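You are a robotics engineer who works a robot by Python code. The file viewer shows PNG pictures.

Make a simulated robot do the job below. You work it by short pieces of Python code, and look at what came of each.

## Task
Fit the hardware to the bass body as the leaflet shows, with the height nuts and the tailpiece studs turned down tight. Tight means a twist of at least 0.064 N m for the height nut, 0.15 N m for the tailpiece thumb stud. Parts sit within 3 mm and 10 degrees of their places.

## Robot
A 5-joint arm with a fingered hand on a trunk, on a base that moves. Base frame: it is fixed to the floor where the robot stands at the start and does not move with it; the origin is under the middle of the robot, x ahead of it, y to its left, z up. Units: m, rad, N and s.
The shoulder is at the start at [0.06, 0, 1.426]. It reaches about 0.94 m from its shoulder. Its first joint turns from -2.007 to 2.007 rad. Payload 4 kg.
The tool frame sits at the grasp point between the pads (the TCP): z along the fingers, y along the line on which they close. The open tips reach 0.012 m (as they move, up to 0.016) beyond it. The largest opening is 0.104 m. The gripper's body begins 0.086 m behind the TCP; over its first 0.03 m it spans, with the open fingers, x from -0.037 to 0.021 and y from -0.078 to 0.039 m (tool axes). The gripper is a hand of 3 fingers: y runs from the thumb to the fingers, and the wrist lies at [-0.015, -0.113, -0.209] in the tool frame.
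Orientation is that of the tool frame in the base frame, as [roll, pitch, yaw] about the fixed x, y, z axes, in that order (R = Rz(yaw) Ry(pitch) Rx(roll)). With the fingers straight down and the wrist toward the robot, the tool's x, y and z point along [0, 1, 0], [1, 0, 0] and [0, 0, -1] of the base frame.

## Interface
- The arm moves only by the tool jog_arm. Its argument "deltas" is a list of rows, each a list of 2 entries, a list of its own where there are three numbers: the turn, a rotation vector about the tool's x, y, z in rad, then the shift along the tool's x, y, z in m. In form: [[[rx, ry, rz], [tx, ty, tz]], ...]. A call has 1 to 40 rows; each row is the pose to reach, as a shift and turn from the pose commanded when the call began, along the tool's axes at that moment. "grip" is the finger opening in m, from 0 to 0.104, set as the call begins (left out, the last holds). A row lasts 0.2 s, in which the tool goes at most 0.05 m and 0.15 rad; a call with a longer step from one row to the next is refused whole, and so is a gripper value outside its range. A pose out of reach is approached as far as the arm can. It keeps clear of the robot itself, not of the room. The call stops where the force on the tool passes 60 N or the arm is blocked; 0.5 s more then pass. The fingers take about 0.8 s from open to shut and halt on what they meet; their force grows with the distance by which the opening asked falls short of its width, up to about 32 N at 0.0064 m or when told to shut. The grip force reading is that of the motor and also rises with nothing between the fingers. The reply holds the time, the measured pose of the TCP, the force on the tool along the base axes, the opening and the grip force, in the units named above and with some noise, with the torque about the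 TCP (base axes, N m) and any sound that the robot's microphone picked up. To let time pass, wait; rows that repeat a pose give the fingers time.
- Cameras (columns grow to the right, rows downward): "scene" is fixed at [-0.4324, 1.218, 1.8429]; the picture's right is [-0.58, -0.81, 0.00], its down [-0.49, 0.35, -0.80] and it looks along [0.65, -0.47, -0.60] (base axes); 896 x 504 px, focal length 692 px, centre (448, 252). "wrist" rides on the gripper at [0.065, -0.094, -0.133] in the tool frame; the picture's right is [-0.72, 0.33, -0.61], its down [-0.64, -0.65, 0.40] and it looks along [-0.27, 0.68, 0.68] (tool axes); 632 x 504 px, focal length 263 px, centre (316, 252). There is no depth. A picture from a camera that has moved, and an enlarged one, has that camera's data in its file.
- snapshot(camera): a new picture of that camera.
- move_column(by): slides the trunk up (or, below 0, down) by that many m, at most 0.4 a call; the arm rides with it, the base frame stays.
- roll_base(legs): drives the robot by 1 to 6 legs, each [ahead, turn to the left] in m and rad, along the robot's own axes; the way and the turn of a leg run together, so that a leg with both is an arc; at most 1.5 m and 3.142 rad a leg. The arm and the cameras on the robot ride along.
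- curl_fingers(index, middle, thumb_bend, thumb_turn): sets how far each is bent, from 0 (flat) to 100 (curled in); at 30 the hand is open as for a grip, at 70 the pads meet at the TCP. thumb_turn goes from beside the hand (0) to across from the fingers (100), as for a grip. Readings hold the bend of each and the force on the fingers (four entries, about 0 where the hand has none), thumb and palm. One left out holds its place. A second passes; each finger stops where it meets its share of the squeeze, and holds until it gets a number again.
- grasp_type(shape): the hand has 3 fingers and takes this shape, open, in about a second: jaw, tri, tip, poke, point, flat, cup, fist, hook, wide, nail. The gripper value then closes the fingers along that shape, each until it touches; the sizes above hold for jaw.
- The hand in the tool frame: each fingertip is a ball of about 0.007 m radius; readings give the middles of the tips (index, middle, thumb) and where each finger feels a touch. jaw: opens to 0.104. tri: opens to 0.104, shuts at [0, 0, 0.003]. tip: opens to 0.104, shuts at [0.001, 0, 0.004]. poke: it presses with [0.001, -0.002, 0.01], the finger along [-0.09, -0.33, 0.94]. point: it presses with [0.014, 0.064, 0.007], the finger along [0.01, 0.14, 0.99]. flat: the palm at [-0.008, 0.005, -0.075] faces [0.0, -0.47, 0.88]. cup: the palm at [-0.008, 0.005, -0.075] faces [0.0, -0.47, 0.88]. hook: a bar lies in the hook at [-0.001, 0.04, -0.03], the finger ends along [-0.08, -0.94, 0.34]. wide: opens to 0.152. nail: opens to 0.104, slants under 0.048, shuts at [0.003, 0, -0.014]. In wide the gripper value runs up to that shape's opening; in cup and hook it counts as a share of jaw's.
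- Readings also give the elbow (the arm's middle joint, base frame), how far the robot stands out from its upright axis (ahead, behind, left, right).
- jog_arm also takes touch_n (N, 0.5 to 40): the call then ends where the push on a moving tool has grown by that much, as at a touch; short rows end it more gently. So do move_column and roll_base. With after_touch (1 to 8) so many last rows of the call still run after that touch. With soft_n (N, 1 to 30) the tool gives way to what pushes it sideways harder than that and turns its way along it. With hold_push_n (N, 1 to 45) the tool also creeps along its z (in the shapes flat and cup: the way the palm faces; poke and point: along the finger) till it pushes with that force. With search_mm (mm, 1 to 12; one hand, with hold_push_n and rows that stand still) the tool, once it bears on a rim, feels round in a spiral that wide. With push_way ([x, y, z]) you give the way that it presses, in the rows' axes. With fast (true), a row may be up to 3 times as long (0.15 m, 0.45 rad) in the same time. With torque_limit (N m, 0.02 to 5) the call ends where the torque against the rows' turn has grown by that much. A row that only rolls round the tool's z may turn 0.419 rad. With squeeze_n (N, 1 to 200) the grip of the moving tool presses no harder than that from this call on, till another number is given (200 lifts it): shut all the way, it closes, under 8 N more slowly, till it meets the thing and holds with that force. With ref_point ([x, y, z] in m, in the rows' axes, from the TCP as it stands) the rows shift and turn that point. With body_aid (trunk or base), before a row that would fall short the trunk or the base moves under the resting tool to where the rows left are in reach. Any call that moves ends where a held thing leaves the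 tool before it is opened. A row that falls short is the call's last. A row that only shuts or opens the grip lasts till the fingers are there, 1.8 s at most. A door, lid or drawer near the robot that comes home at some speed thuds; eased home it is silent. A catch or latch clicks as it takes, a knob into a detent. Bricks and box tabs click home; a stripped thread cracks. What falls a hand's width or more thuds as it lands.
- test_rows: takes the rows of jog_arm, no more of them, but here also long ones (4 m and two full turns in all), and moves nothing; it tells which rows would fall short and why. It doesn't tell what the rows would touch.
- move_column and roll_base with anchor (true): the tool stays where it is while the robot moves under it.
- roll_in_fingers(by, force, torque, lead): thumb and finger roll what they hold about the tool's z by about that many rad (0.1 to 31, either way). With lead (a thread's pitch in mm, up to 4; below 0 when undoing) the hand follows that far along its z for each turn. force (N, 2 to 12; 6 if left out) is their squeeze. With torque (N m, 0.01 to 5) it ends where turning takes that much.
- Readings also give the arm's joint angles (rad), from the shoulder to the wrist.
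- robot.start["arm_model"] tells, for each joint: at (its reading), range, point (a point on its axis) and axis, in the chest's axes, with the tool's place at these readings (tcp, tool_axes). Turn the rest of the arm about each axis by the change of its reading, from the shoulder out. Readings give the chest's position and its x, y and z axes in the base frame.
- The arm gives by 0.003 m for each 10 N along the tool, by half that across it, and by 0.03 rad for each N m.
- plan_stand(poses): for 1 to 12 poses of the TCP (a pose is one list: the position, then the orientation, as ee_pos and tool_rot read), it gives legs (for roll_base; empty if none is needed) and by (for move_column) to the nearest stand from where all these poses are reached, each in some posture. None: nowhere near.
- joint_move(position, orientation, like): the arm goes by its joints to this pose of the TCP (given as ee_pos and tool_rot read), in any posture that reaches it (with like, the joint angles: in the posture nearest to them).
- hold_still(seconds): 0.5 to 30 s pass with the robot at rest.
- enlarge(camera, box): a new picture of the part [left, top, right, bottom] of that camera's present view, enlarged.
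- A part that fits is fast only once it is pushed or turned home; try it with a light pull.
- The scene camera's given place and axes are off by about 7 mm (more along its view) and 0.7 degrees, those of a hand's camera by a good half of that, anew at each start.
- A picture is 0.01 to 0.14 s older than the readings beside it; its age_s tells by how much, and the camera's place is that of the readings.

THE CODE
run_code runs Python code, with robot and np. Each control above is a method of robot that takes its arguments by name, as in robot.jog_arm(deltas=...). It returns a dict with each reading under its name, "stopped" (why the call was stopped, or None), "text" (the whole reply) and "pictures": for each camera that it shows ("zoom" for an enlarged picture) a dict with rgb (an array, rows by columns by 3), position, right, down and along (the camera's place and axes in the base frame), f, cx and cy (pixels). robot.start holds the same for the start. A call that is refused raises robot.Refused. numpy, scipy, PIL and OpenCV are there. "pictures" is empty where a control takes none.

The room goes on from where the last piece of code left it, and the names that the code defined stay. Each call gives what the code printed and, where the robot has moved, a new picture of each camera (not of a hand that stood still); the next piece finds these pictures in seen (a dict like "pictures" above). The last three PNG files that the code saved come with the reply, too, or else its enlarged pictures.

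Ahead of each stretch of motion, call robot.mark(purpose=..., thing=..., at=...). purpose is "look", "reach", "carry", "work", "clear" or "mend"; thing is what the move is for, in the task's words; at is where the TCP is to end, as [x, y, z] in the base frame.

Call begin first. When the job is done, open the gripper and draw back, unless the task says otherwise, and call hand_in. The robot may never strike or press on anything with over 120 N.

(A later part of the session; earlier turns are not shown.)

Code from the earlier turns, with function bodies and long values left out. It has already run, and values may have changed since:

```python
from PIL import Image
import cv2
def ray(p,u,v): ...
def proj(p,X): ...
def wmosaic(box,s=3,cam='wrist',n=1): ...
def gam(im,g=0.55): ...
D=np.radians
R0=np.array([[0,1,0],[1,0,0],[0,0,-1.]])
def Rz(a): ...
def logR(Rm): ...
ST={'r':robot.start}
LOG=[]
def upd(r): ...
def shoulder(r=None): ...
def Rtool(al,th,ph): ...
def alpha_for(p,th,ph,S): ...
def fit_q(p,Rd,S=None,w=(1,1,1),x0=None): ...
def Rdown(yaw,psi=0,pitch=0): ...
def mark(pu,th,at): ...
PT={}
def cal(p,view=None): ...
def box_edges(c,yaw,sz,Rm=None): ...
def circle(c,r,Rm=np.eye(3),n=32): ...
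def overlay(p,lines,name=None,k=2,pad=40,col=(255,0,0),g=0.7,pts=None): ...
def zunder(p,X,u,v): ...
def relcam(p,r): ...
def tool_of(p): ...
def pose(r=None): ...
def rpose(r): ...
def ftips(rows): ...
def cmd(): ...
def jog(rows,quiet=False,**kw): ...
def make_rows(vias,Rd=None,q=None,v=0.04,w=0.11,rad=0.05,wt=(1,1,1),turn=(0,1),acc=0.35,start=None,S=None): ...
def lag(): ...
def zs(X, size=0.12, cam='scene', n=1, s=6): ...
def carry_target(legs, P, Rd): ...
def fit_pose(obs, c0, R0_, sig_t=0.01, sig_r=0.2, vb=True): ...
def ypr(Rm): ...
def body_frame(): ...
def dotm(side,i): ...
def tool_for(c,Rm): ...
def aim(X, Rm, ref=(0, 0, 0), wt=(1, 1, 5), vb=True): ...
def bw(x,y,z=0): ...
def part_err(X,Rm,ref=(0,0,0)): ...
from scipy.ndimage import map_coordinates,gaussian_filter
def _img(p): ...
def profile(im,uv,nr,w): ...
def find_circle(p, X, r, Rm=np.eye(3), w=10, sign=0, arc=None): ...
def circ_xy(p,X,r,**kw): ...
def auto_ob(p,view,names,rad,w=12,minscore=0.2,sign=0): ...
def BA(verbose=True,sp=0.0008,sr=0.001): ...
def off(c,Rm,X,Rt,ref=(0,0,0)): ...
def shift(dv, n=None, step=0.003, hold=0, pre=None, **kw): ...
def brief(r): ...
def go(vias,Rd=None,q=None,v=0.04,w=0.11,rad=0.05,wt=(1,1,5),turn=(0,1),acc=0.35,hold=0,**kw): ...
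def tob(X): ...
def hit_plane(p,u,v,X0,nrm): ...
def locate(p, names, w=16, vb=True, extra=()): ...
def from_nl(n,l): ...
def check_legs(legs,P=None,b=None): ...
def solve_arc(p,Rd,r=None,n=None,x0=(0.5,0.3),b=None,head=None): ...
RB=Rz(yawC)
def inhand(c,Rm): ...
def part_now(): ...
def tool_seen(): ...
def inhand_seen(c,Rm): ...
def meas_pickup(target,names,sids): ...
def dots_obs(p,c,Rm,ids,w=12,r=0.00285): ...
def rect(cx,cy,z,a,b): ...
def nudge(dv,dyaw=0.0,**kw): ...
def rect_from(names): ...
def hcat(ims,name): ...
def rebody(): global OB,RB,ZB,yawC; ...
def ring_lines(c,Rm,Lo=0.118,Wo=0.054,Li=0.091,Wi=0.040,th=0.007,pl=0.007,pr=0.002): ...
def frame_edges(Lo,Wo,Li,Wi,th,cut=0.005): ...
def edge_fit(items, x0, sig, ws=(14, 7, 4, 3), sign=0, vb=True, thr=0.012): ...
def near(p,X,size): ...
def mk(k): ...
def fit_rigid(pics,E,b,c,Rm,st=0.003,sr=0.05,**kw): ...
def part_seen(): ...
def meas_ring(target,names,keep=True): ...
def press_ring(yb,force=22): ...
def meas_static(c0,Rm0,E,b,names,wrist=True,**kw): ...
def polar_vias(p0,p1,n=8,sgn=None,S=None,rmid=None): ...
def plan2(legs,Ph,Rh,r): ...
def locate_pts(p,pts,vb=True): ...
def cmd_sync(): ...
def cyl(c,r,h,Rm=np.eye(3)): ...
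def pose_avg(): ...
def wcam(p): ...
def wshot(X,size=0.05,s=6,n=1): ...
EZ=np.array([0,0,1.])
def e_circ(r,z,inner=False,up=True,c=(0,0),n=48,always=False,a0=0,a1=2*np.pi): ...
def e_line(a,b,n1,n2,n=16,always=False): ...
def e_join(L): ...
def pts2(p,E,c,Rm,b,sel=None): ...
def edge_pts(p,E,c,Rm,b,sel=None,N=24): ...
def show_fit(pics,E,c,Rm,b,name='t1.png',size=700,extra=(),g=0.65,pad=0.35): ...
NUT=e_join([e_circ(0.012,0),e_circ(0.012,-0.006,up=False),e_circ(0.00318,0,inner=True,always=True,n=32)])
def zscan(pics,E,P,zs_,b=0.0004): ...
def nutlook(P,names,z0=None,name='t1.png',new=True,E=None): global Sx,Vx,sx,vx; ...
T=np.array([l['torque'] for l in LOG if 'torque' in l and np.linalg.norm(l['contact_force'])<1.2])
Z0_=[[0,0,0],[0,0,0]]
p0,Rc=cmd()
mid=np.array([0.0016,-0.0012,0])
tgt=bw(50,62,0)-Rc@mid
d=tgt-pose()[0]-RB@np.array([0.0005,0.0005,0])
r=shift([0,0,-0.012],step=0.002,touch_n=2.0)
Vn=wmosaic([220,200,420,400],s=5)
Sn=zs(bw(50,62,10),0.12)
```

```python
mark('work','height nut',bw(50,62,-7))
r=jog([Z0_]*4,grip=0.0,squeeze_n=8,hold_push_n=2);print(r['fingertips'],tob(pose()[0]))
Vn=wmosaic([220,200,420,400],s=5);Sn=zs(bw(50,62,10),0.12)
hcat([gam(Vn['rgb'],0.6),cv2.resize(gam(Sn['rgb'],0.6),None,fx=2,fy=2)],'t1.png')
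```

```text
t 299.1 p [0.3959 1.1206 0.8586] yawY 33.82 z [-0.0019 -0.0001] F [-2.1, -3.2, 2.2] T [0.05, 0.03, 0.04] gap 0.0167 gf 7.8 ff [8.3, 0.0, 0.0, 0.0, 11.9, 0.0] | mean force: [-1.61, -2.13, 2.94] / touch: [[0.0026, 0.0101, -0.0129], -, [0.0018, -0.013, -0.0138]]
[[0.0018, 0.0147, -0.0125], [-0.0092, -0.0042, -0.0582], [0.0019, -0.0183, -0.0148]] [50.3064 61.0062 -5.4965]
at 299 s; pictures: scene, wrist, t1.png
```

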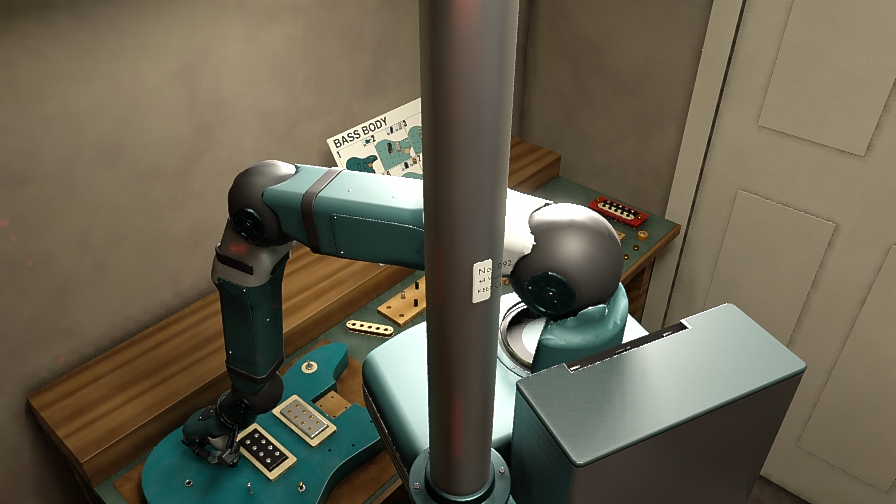

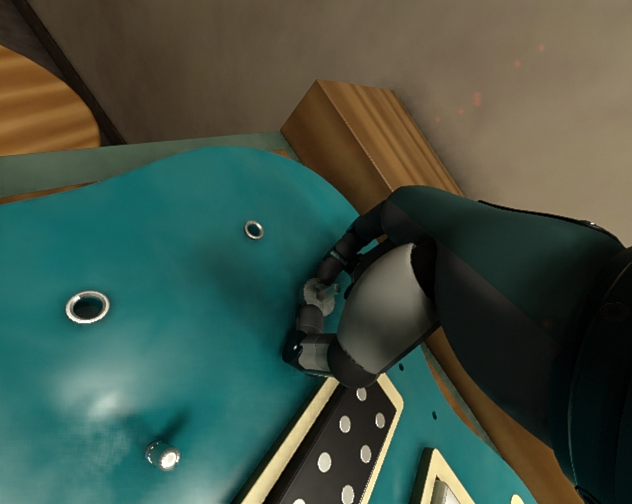

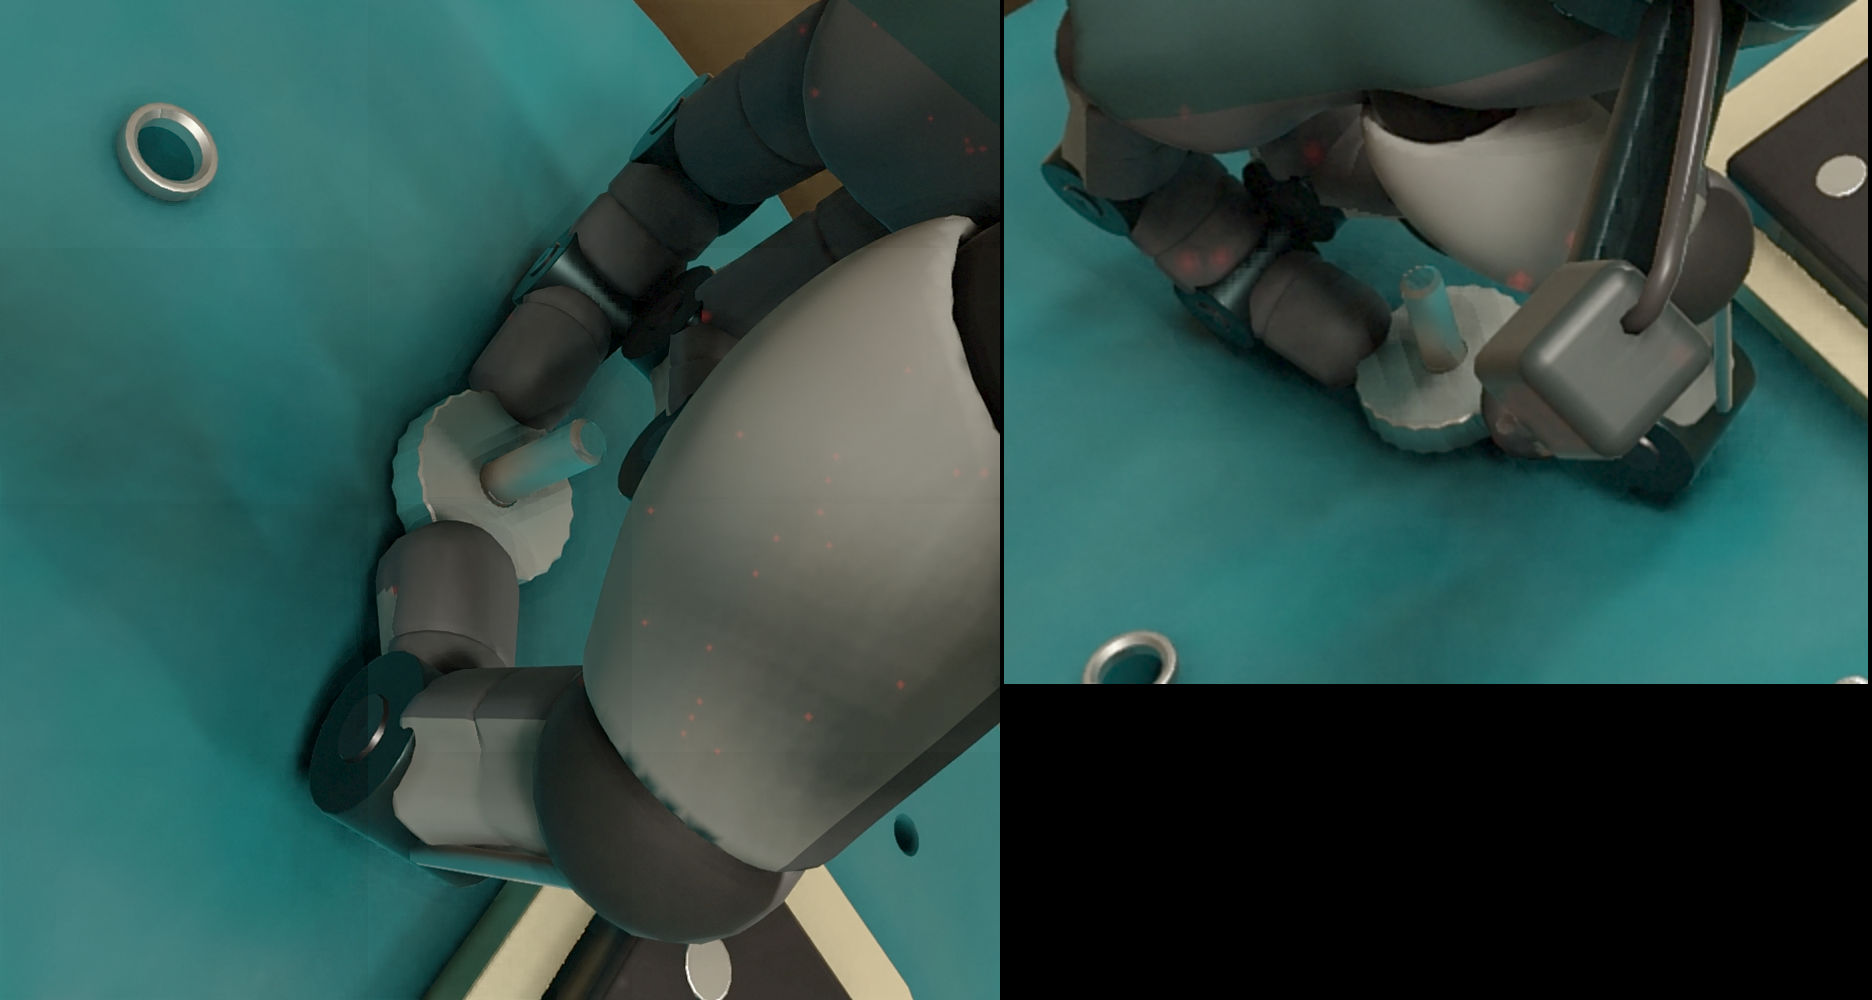

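```python
def twist(dyaw,piv,n=6,dv=(0,0,0),hold=2,**kw):
    # yaw about the vertical through the tool point piv, leaning about the closing line as five joints need
    p0,Rc=cmd();S=shoulder();piv=np.array(piv);X=p0+Rc@piv;rows=[]
    for i in range(1,n+1):
        Rt=Rz(dyaw*i/n)@Rc;Xi=X+np.array(dv)*min(1,2*i/n);p=Xi-Rt@piv
        for k in range(3):
            q,e=fit_q(p,Rt,S,(1,1,30));Rf=Rtool(alpha_for(p,q[0],q[1],S),*q);p=Xi-Rf@piv
        rows.append([logR(Rc.T@Rf).tolist(),(Rc.T@(p-p0)).tolist()])
    print('last row',np.round(np.degrees(rows[-1][0]),2),np.round(np.array(rows[-1][1])*1000,2))
    if kw.get('dry'): return rows
    return jog(rows+[rows[-1]]*hold,**kw)
def knurl(P,z,p,R=0.012):
    # radius profile of the nut's top rim against angle (for its phase)
    th=np.radians(np.arange(0,360,0.5));rr=np.linspace(R-0.002,R+0.002,41)
    X=P+EZ*z+rr[None,:,None]*np.stack([np.cos(th),np.sin(th),0*th],1)[:,None,:]
    uv=proj(p,X.reshape(-1,3)).reshape(len(th),len(rr),2)
    return np.stack([map_coordinates(p['rgb'][...,i].astype(float),[uv[...,1]-.5,uv[...,0]-.5],order=1) for i in range(3)],-1).transpose(1,0,2)
Sa=cal(zs(bw(50,62,8),0.05,n=2))
r=twist(D(-9),(0.002,-0.0015,-0.0135),n=6,dv=(-0.0004,-0.0005,0),torque_limit=0.09);print(r['fingertips'],tob(pose()[0]))
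Sb=cal(zs(bw(50,62,8),0.05,n=2))
K=[cv2.resize(gam(knurl(bw(50,62,0),0.0081,p).astype(np.uint8),0.6),None,fx=2.5,fy=5) for p in (Sa,Sb)]
Image.fromarray(np.vstack(K)).save('t2.png')
Vn=wmosaic([220,200,420,400],s=5)
hcat([gam(Vn['rgb'],0.6),cv2.resize(gam(Sb['rgb'],0.6),None,fx=4,fy=4)],'t1.png')
```

```text
last row [0.68 6.29 8.99] [ 1.1  -0.98  0.16]
t 302.0 p [0.3956 1.1221 0.8587] yawY 25.22 z [-0.0614  0.0848] F [-3.1, 3.2, 2.1] T [-0.03, -0.07, 0.06] gap 0.0167 gf 7.9 ff [10.2, 0.1, 0.0, 0.0, 11.0, 0.0] | mean force: [-3.65, 3.43, 2.59] / touch: [[0.0027, 0.0112, -0.0131], -, [0.0013, -0.0132, -0.014]]
[[0.0028, 0.0146, -0.0134], [-0.0091, -0.0026, -0.0589], [0.0035, -0.0172, -0.0143]] [49.7658 62.8094 -6.4614]
at 302 s; pictures: scene, wrist, t2.png, t1.png
```

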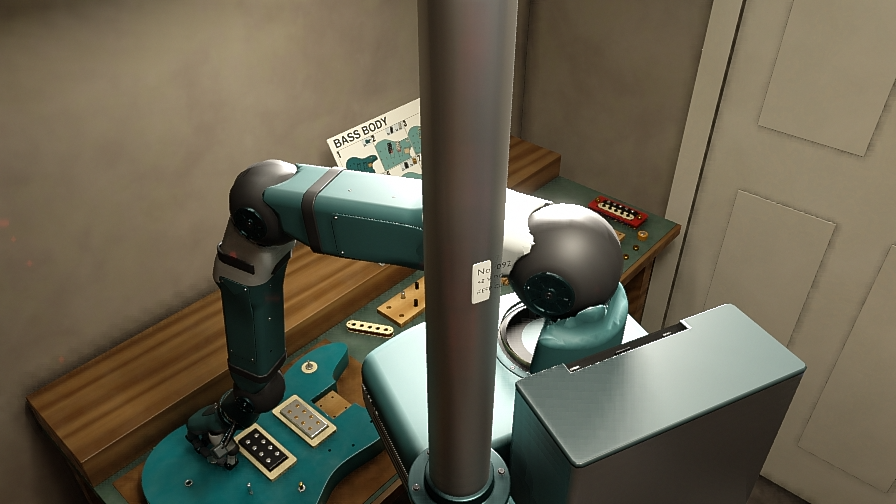

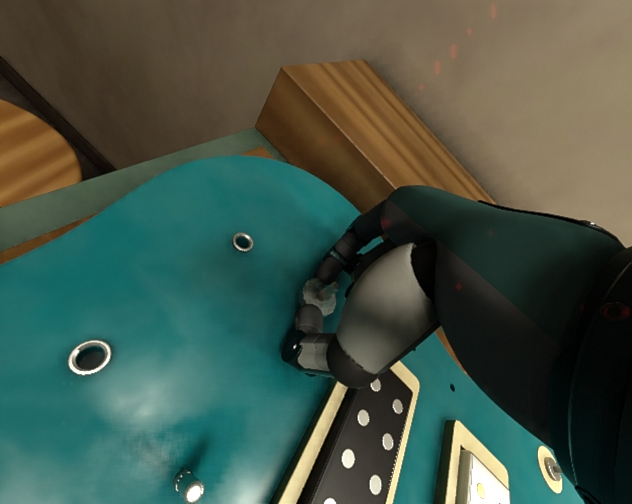

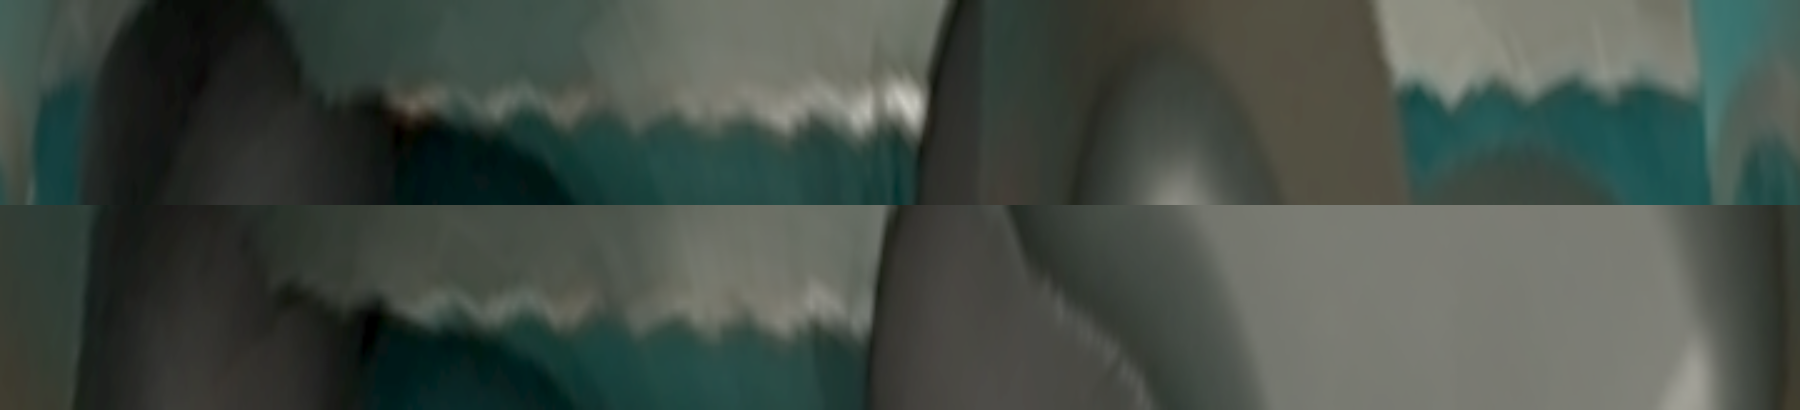

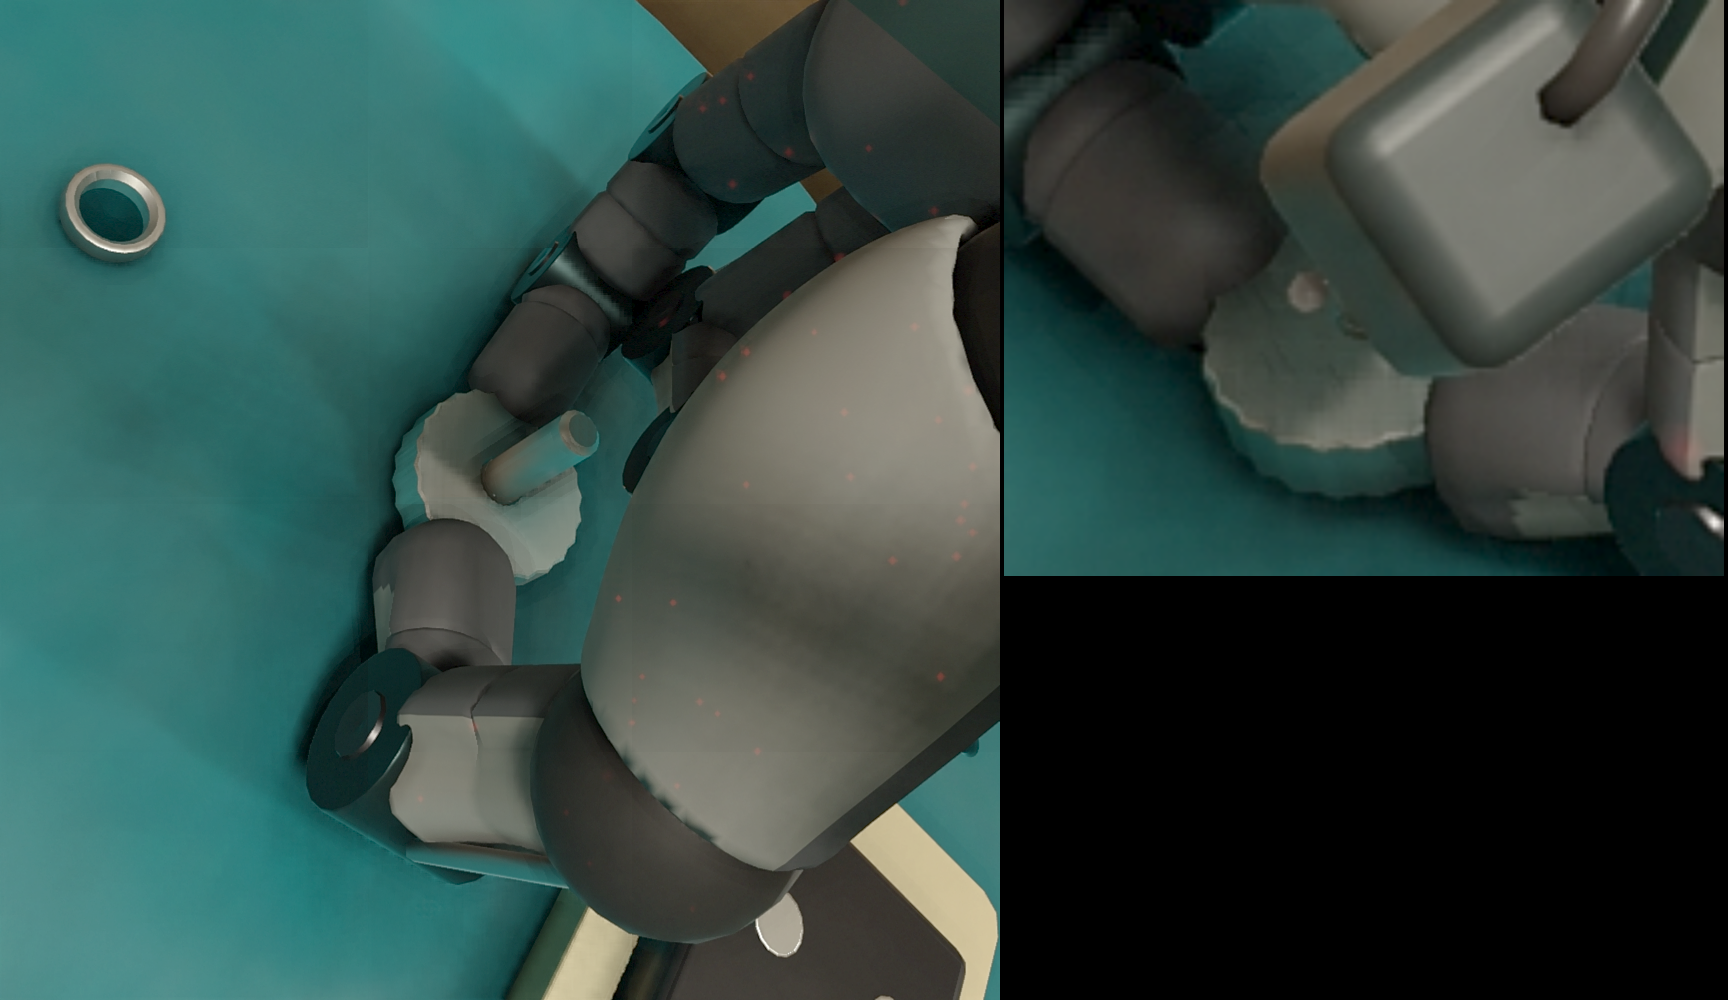

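```python
s=robot.snapshot(camera='wrist');print(s.keys(),s['text'])
r=upd(robot.hold_still(seconds=0.5));print(r['text'])
```

```text
dict_keys(['stopped', 'text', 'taken', 'pictures']) taken
t: 302.5
ee_pos: [0.3956, 1.1221, 0.8587]
tool_rot: [-3.122, -0.103, 2.009]
contact_force: [-3.9, 4.4, 2.5]
mean force: [-3.8, 3.08, 2.11]
torque: [-0.07, -0.08, 0.06]
finger_gap: 0.0167
grip_force: 7.5
shape: nail
bend: [73.0, 100.0, 50.0, 100.0]
finger forces: [10.2, 0.1, 0.0, 0.1, 11.1, 0.0]
fingertips: [[0.0028, 0.0146, -0.0134], [-0.0091, -0.0026, -0.0589], [0.0035, -0.0172, -0.0143]]
touch: [[0.0023, 0.0099, -0.013], -, [0.0011, -0.0129, -0.0145]]
joint angles: [-0.745, 1.497, 0.0, 1.506, 0.0, -0.496, 0.176]
elbow: [0.2381, 0.9945, 1.4125]
trunk travel left (down, up): [-0.939, 0.051]
robot x, y, heading: [-0.1048, 0.8175, -0.163]
stands out: [0.496, 0.286, 0.42, 0.326]
chest position: [-0.1051, 0.8167, 1.4257]
chest axes: [[0.9866, -0.1629, 0.0005], [0.1629, 0.9866, -0.0004], [-0.0004, 0.0004, 1.0]]
at 303 s; pictures: scene, wrist
```

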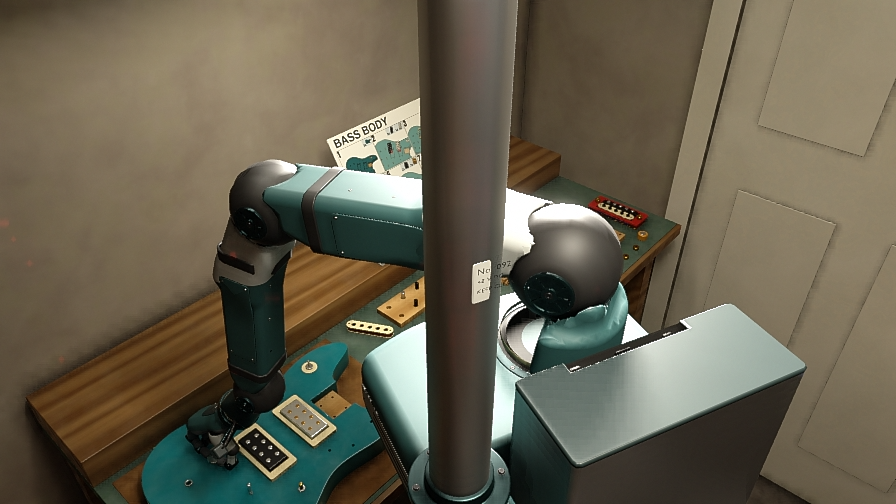

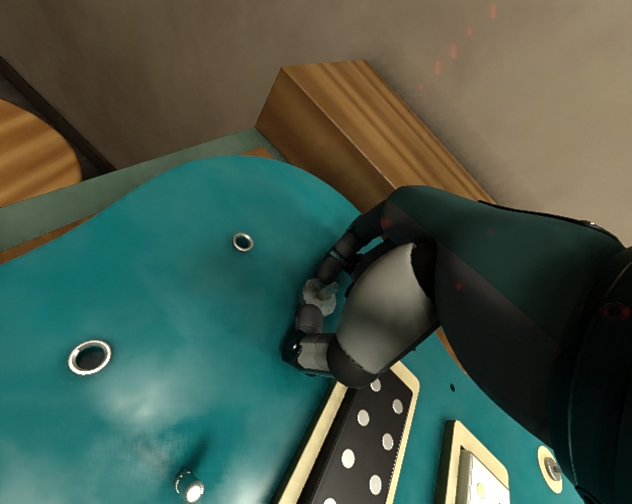

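```python
p0,Rc=cmd()
r=twist(D(-5),(0.002,-0.0015,-0.0135),n=5,dv=Rc[:,0]*np.array([1,1,0])*0.0012,grip=0.0,squeeze_n=12,torque_limit=0.06);print(r['fingertips'],tob(pose()[0]))
def torq(P,n=3):
    Ts=[]
    for i in range(n):
        r=upd(robot.hold_still(seconds=0.5));p,_=rpose(r);F=np.array(r['mean force'] if 'mean force' in r else r['contact_force']);pp=pose()[0]
        Ts.append(r['torque'][2]-np.cross(P-pp,F)[2])
    print('twist about the thread',np.round(Ts,3),'mean',np.mean(Ts).round(3),'F',F);return np.mean(Ts)
print(r.keys())
torq(bw(50,62,8),2)
Sb=cal(zs(bw(50,62,8),0.05,n=2))
K=[cv2.resize(gam(knurl(bw(50,62,0),0.0081,p).astype(np.uint8),0.6),None,fx=2.5,fy=5) for p in (Sa,Sb)]
Image.fromarray(np.vstack(K)).save('t2.png')
```

```text
last row [0.19 3.55 4.97] [ 1.9  -0.18  0.24]
t 304.8 p [0.3936 1.1237 0.858 ] yawY 20.25 z [-0.0915  0.1425] F [-3.7, 2.9, 3.5] T [-0.04, -0.1, 0.09] gap 0.0165 gf 11.8 ff [16.8, 0.0, 0.0, 0.0, 17.8, 0.1] | mean force: [-3.49, 3.11, 3.31] / touch: [[0.0015, 0.0112, -0.0127], -, [0.0018, -0.0128, -0.0145]]
[[0.0028, 0.0146, -0.0134], [-0.0091, -0.0013, -0.0601], [0.0025, -0.0176, -0.0151]] [49.0675 65.8196 -6.7842]
dict_keys(['stopped', 'text', 't', 'ee_pos', 'tool_rot', 'contact_force', 'mean force', 'torque', 'finger_gap', 'grip_force', 'shape', 'bend', 'finger forces', 'fingertips', 'touch', 'joint angles', 'elbow', "joints allow a turn about the tool's z of", 'trunk travel left (down, up)', 'robot x, y, heading', 'stands out', 'chest position', 'chest axes', 'pictures'])
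twist about the thread [0.098 0.117] mean 0.107 F [-3.71  3.2   3.2 ]
at 306 s; pictures: scene, wrist, t2.png
```

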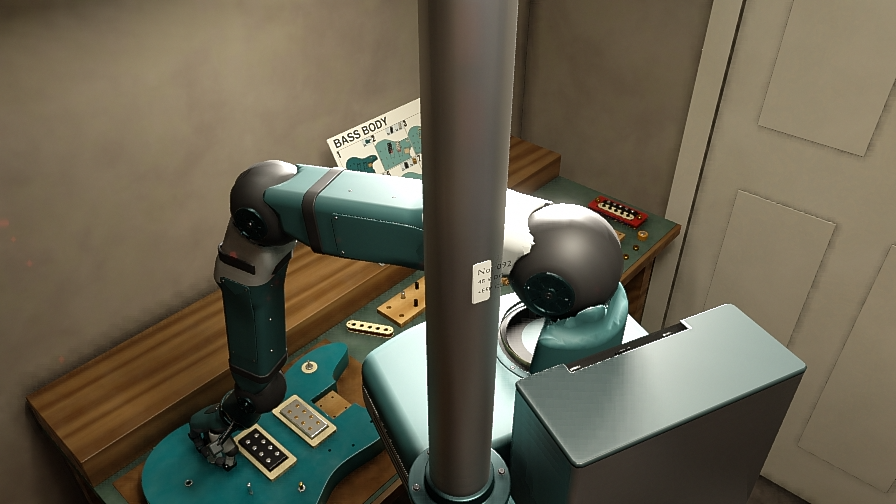

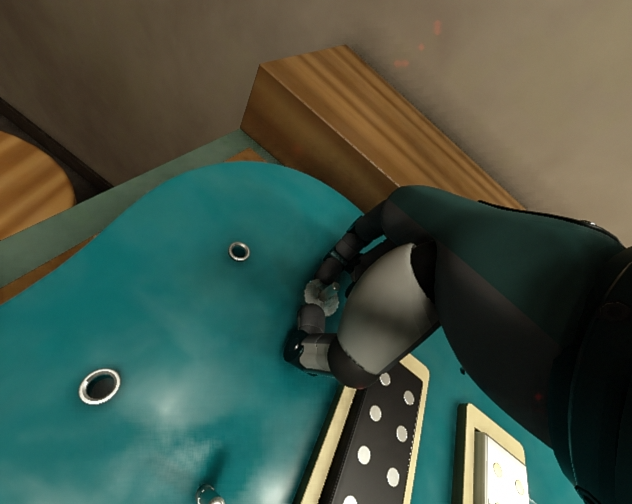

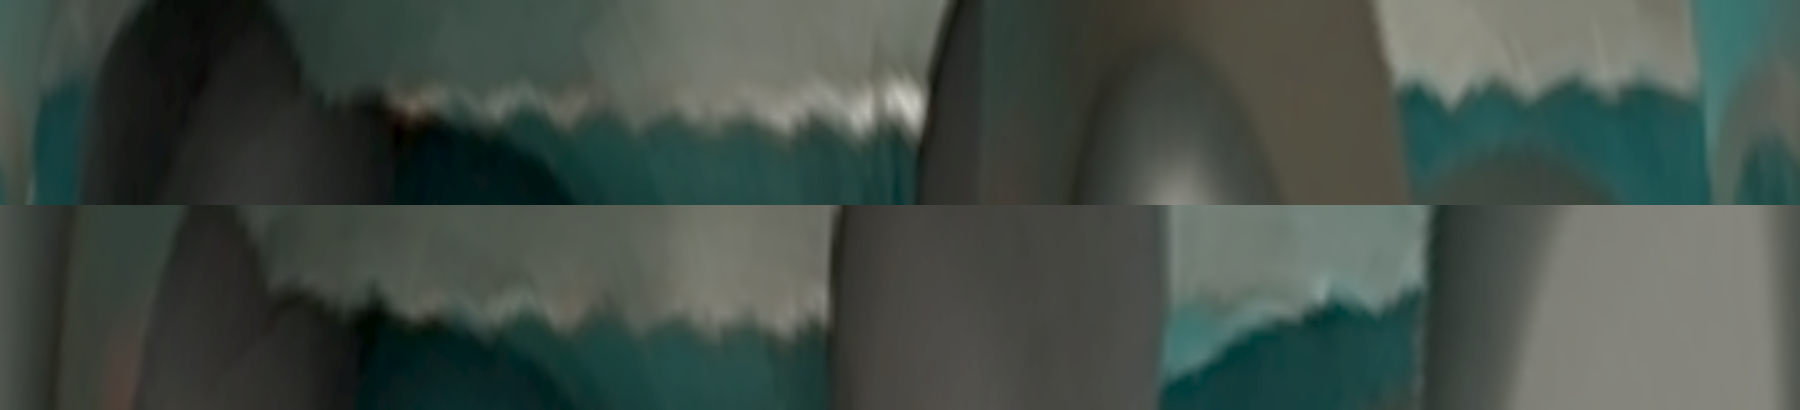

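```python
mark('clear','height nut',bw(50,62,40))
r=jog([Z0_]*1,grip=0.034,squeeze_n=200)
N2=PT['nut2'];S=shoulder();az=np.arctan2(*(N2-S)[1::-1]);print(np.degrees(az))
ST['ih']=(np.array([0.002,-0.0013,-0.0168]),R0.T)
Rd=Rdown(az);tgt=N2+[0,0,0.030]-Rd@ST['ih'][0]
q,e=fit_q(tgt,Rd,S,(1,1,0.01));print(q,e)
p0,Rc=cmd();up=p0+[0,0,0.05]
mark('reach','height nut',N2+[0,0,-0.0168])
V=[up]+list(polar_vias(up+[0,0,0.005],tgt+[0,0,0.05],4))[1:]+[tgt]
print(np.round(V,3))
```

```text
t 308.0 p [0.3932 1.1237 0.859 ] yawY 20.24 z [-0.0906  0.1428] F [0.8, -0.4, 2.0] T [-0.02, -0.04, -0.01] gap 0.0354 gf 0.0 ff [1.3, 0.0, 0.0, 0.0, 0.0, 0.0] | mean force: [-0.75, 0.56, 1.06] / touch: [[-0.0009, 0.0226, -0.0073], -, -]
-14.018146016386874
[-0. -0.] [-0.      0.     -0.0316]
[[0.394 1.122 0.908]
 [0.485 0.908 0.912]
 [0.494 0.79  0.912]
 [0.478 0.674 0.912]
 [0.478 0.674 0.862]]
at 308 s; pictures: scene, wrist
```

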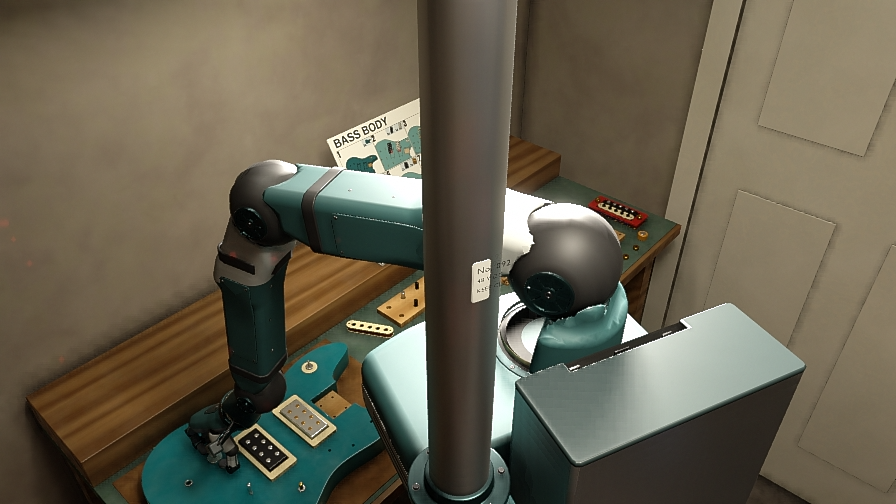

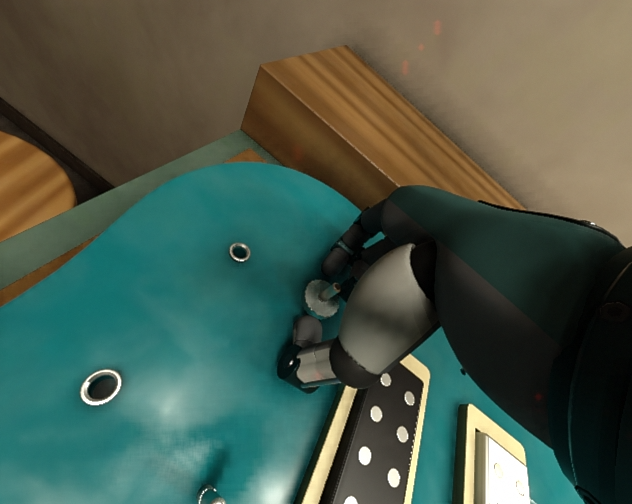

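```python
print(ST['r']['fingertips'])
Vn=wmosaic([220,200,420,400],s=5);vn=cal(Vn);pp,RR=pose()
def tool_hit(p,u,v,x):
    o=RR.T@(np.array(p['position'])-pp);d=RR.T@ray(p,u,v);return o+d*(x-o[0])/d[0]
for x in (0.008,0.011,0.014): print(x,np.round(tool_hit(vn,343,790,x)*1000,1),np.round(tool_hit(vn,286,850,x)*1000,1))
tips=np.array(ST['r']['fingertips'])
im=gam(vn['rgb'],0.6).copy()
for t in tips[[0,2]]:
    u,v=proj(vn,pp+RR@t);rad=0.007*vn['f']/((pp+RR@t-vn['position'])@vn['along']);cv2.circle(im,(int(u),int(v)),int(rad),(255,255,0),1)
Image.fromarray(im).save('t1.png')
```

```text
[[0.0017, 0.0258, -0.0141], [-0.0088, -0.0039, -0.0488], [0.0012, -0.0251, -0.015]]
0.008 [  8.  -46.3 -21.1] [  8.  -51.5 -15. ]
0.011 [ 11.  -48.9 -27.1] [ 11.  -53.8 -21.4]
0.014 [ 14.  -51.4 -33.1] [ 14.  -56.1 -27.7]
at 308 s; pictures: t1.png
```

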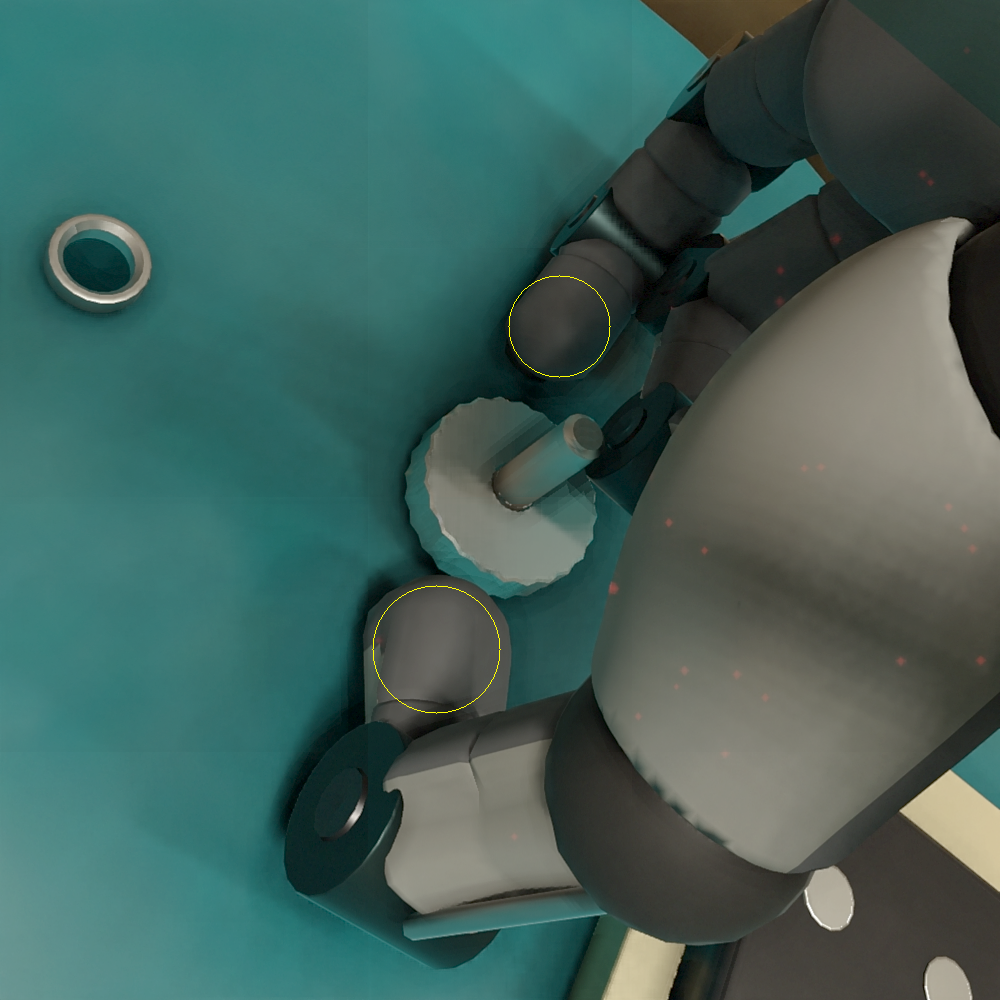

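```python
mark('work','height nut',bw(50,62,-5))
piv=np.array([0.002,-0.0013,-0.0140])
p0,Rc=cmd();X=bw(50,62,0);X[2]=(p0+Rc@piv)[2]+0.0015
S=shoulder();Rt=Rdown(D(33.8+6),pitch=D(-1.0));p=X-Rt@piv
for k in range(3):
    q,e=fit_q(p,Rt,S,(1,1,30));Rf=Rtool(alpha_for(p,q[0],q[1],S),*q);p=X-Rf@piv
print(p-p0,np.degrees(q))
r=go([p],q=q,w=0.11)
r=jog([Z0_]*3,grip=0.0,squeeze_n=11);print(r['fingertips'])
```

```text
[ 0.0041 -0.0038  0.0019] [-0.6495 -7.2937]
t 309.7 p [0.398  1.1187 0.8601] yawY 40.04 z [ 0.0565 -0.0556] F [0.4, 0.5, 0.3] T [0.02, -0.02, -0.03] gap 0.0352 gf 0.1 ff [0.0, 0.0, 0.0, 0.0, 0.0, 0.0] | 
t 311.6 p [0.3975 1.118  0.8602] yawY 40.10 z [ 0.0572 -0.0563] F [-1.2, -3.2, 1.9] T [-0.03, 0.04, 0.03] gap 0.0166 gf 10.9 ff [11.8, 0.0, 0.0, 0.0, 14.8, 0.1] | mean force: [-0.17, -0.72, 1.13] / touch: [[0.0013, 0.0109, -0.0104], -, [0.0016, -0.0129, -0.0105]]
[[0.0034, 0.015, -0.0137], [-0.0093, -0.0041, -0.0554], [0.0015, -0.0176, -0.0159]]
at 312 s; pictures: scene, wrist
```

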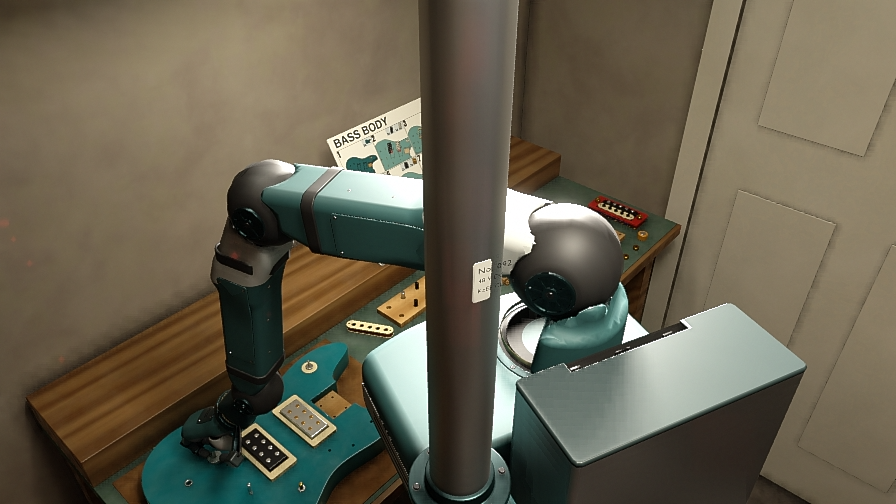

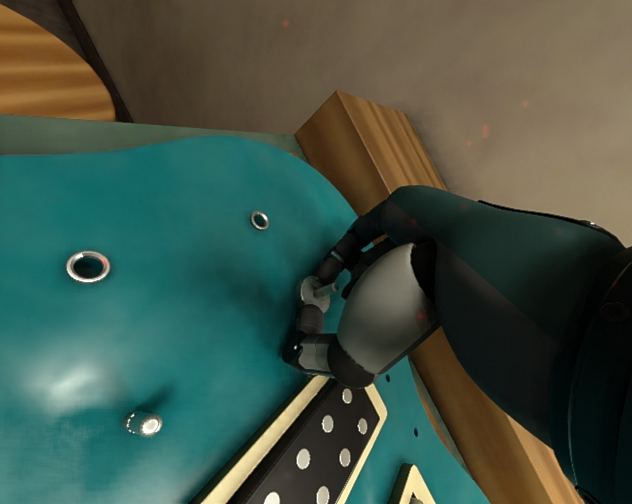

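```python
r=twist(D(-13),(0.002,-0.001,-0.0115),n=7,torque_limit=0.14);print(r['fingertips'],tob(pose()[0]))
torq(bw(50,62,8),2)
Sb=cal(zs(bw(50,62,8),0.05,n=2))
K=[cv2.resize(gam(knurl(bw(50,62,0),0.0081,p).astype(np.uint8),0.6),None,fx=2.5,fy=5) for p in (Sa,Sb)]
Image.fromarray(np.vstack(K)).save('t2.png')
```

```text
last row [ 1.5   9.16 12.96] [ 1.7  -0.57  0.2 ]
t 313.5 p [0.3948 1.1191 0.8597] yawY 26.92 z [-0.0549  0.0629] F [-0.4, -2.2, 2.9] T [-0.01, -0.02, 0.1] gap 0.0164 gf 10.9 ff [13.3, 0.0, 0.1, 0.0, 15.6, 0.1] | mean force: [-0.15, -2.94, 2.81] / touch: [[0.0006, 0.011, -0.0093], -, [0.0006, -0.0136, -0.01]]
[[0.0034, 0.015, -0.0137], [-0.0087, -0.0026, -0.0595], [0.0002, -0.0183, -0.0141]] [50.8801 60.7942 -3.8358]
twist about the thread [0.107 0.127] mean 0.117 F [-0.62 -2.12  2.92]
at 315 s; pictures: scene, wrist, t2.png
```

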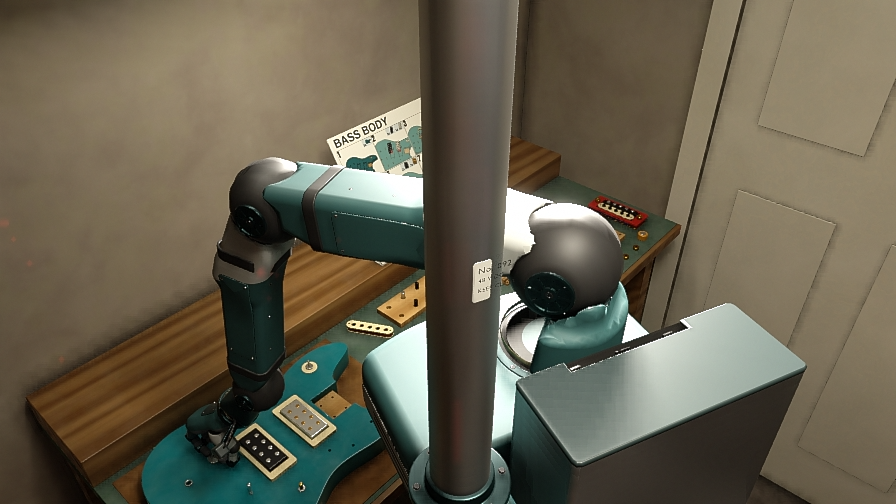

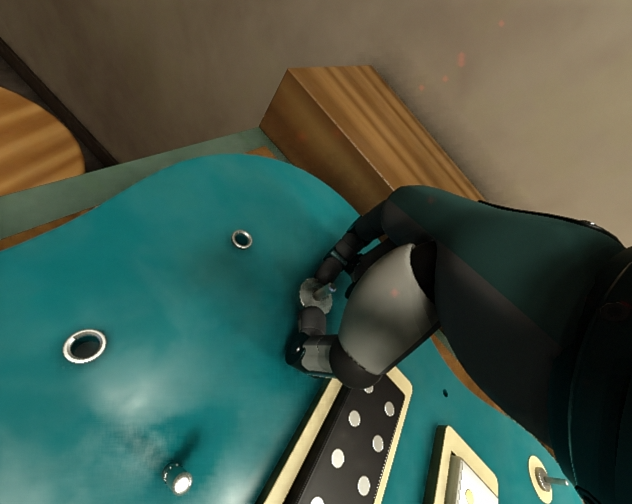

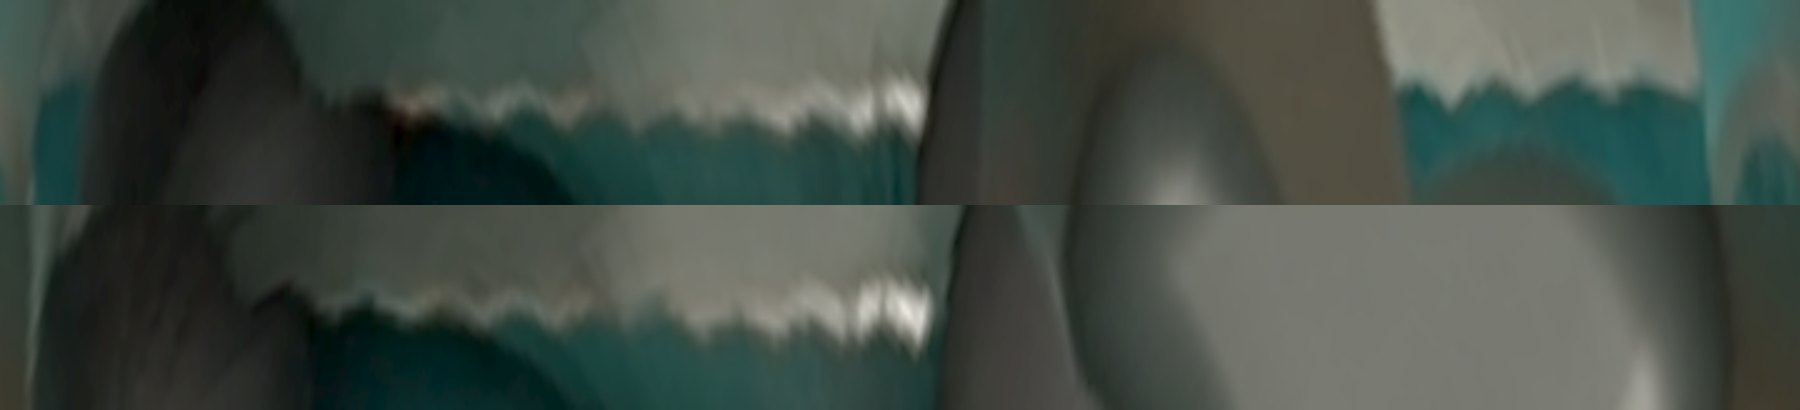

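```python
mark('clear','height nut',bw(50,62,45))
r=jog([Z0_]*1,grip=0.034,squeeze_n=200)
ST['ih']=(np.array([0.002,-0.0013,-0.0145]),R0.T)
S=shoulder();q=np.array([0.,0.]);Rd=Rtool(alpha_for(N2,0,0,S),0,0);tgt=N2+[0,0,0.028]-Rd@ST['ih'][0]
p0,Rc=cmd();up=p0+[0,0,0.05]
mark('reach','height nut',N2+[0,0,-0.0145])
V=[up]+list(polar_vias(up+[0,0,0.005],tgt+[0,0,0.05],4))+[tgt]
r=go(V,q=q,rad=0.03,turn=(0.05,0.6));print(r['fingertips'])
Vx=wmosaic([20,20,480,480],s=4);Sx=zs(N2,0.1);vx=cal(Vx);sx=cal(Sx)
c2,Rm2=fit_rigid([vx],NUT,0.0004,N2,np.eye(3),st=[0.002,0.002,0.0003],sr=[0.01,0.01,0.001],ws=(24,12,6,4,3))
print(c2-N2)
show_fit([vx],NUT,c2,Rm2,0.0004,size=900,pad=1.5)
```

```text
t 315.7 p [0.3971 1.1184 0.8604] yawY 26.82 z [-0.057   0.0608] F [0.2, 0.1, -0.1] T [0.0, -0.04, 0.0] gap 0.0350 gf 0.2 ff [0.1, 0.0, 0.0, 0.1, 0.0, 0.1] | mean force: [-0.58, -0.76, 1.22]
t 319.4 p [0.4785 0.6727 0.8631] yawY -15.92 z [ 0.0019 -0.0026] F [0.4, 0.2, 0.6] T [0.0, 0.01, 0.0] gap 0.0337 gf 0.0 ff [0.0, 0.0, 0.0, 0.1, 0.0, 0.1] | 
[[0.0023, 0.0235, -0.0136], [-0.0091, -0.0037, -0.0471], [0.0011, -0.0251, -0.0147]]
edge fit n 69 inl 60 med 0.39 sd [ 0.14  0.16  0.29  8.41 10.67  1.  ]
[ 0.0013 -0.0019  0.    ]
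at 319 s; pictures: scene, wrist, t1.png
```

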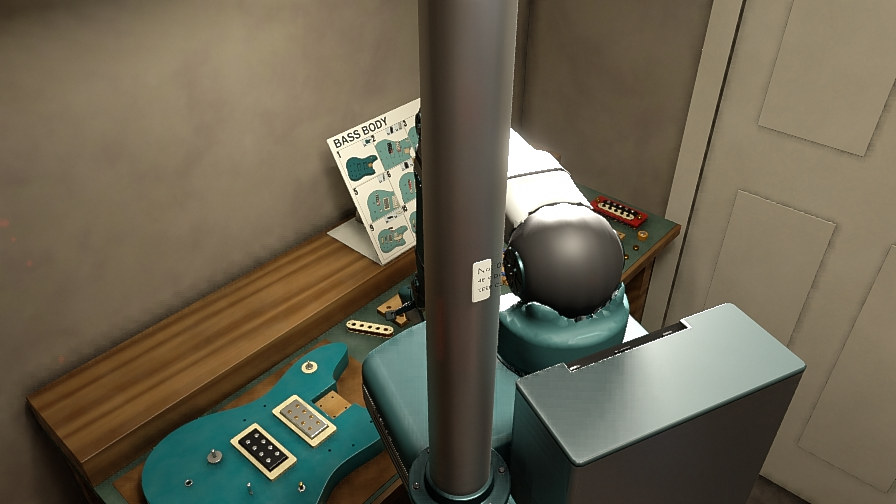

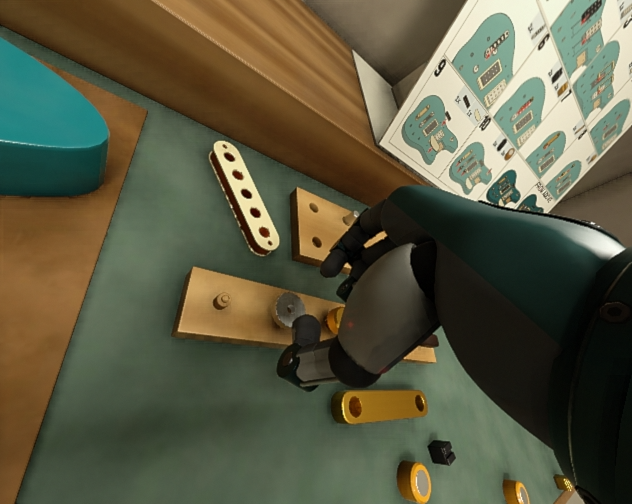

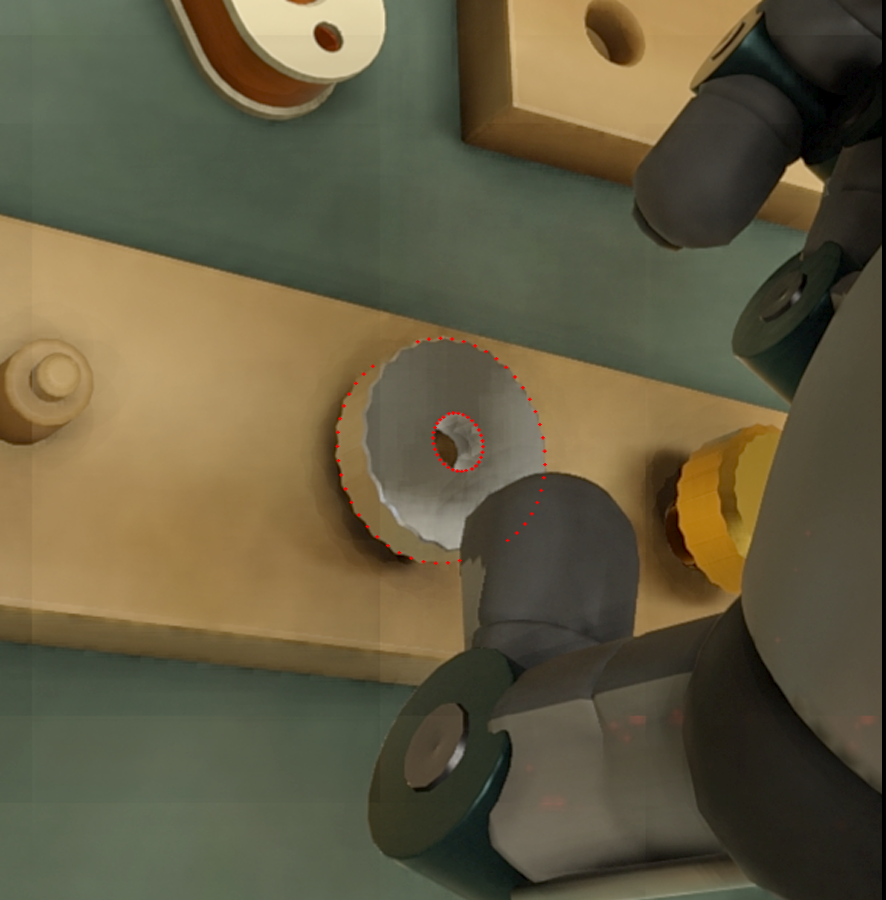

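```python
V12=Vx;V12full=wmosaic([250,250,632,504],s=4)
pp,RR=pose();loc=RR.T@(c2-pp);print(loc)
want=np.array([0.0018,-0.0013,-0.0155]);d=RR@(loc-want);print(d)
p0,Rc=cmd()
r=go([p0+[d[0],d[1],-0.008],p0+d],v=0.014,rad=0.005)
Vx=wmosaic([220,200,420,400],s=5);vx=cal(Vx);pp,RR=pose()
c3,Rm3=fit_rigid([vx],NUT,0.0004,pp+RR@want,np.eye(3),st=[0.002,0.002,0.002],sr=[0.01,0.01,0.001],ws=(24,12,6,4,3))
print(RR.T@(c3-pp),c3-c2, RR.T@(c2-pp))
show_fit([vx],NUT,c3,Rm3,0.0004,size=800,pad=0.8)
```

```text
[ 0.0026 -0.0029  0.0144]
[-0.0013  0.0011 -0.0299]
t 320.8 p [0.4771 0.6753 0.8339] yawY -15.86 z [ 0.0025 -0.0007] F [-0.7, -0.4, -0.5] T [0.01, 0.01, 0.01] gap 0.0337 gf 0.0 ff [0.0, 0.0, 0.0, 0.0, 0.1, 0.0] | 
edge fit n 75 inl 58 med 0.54 sd [ 0.29  0.36  0.5  12.75  9.81  1.  ]
[ 0.0016 -0.0005 -0.0162] [-0.0012  0.002   0.0002] [-0.      0.0012 -0.016 ]
at 321 s; pictures: scene, wrist, t1.png
```

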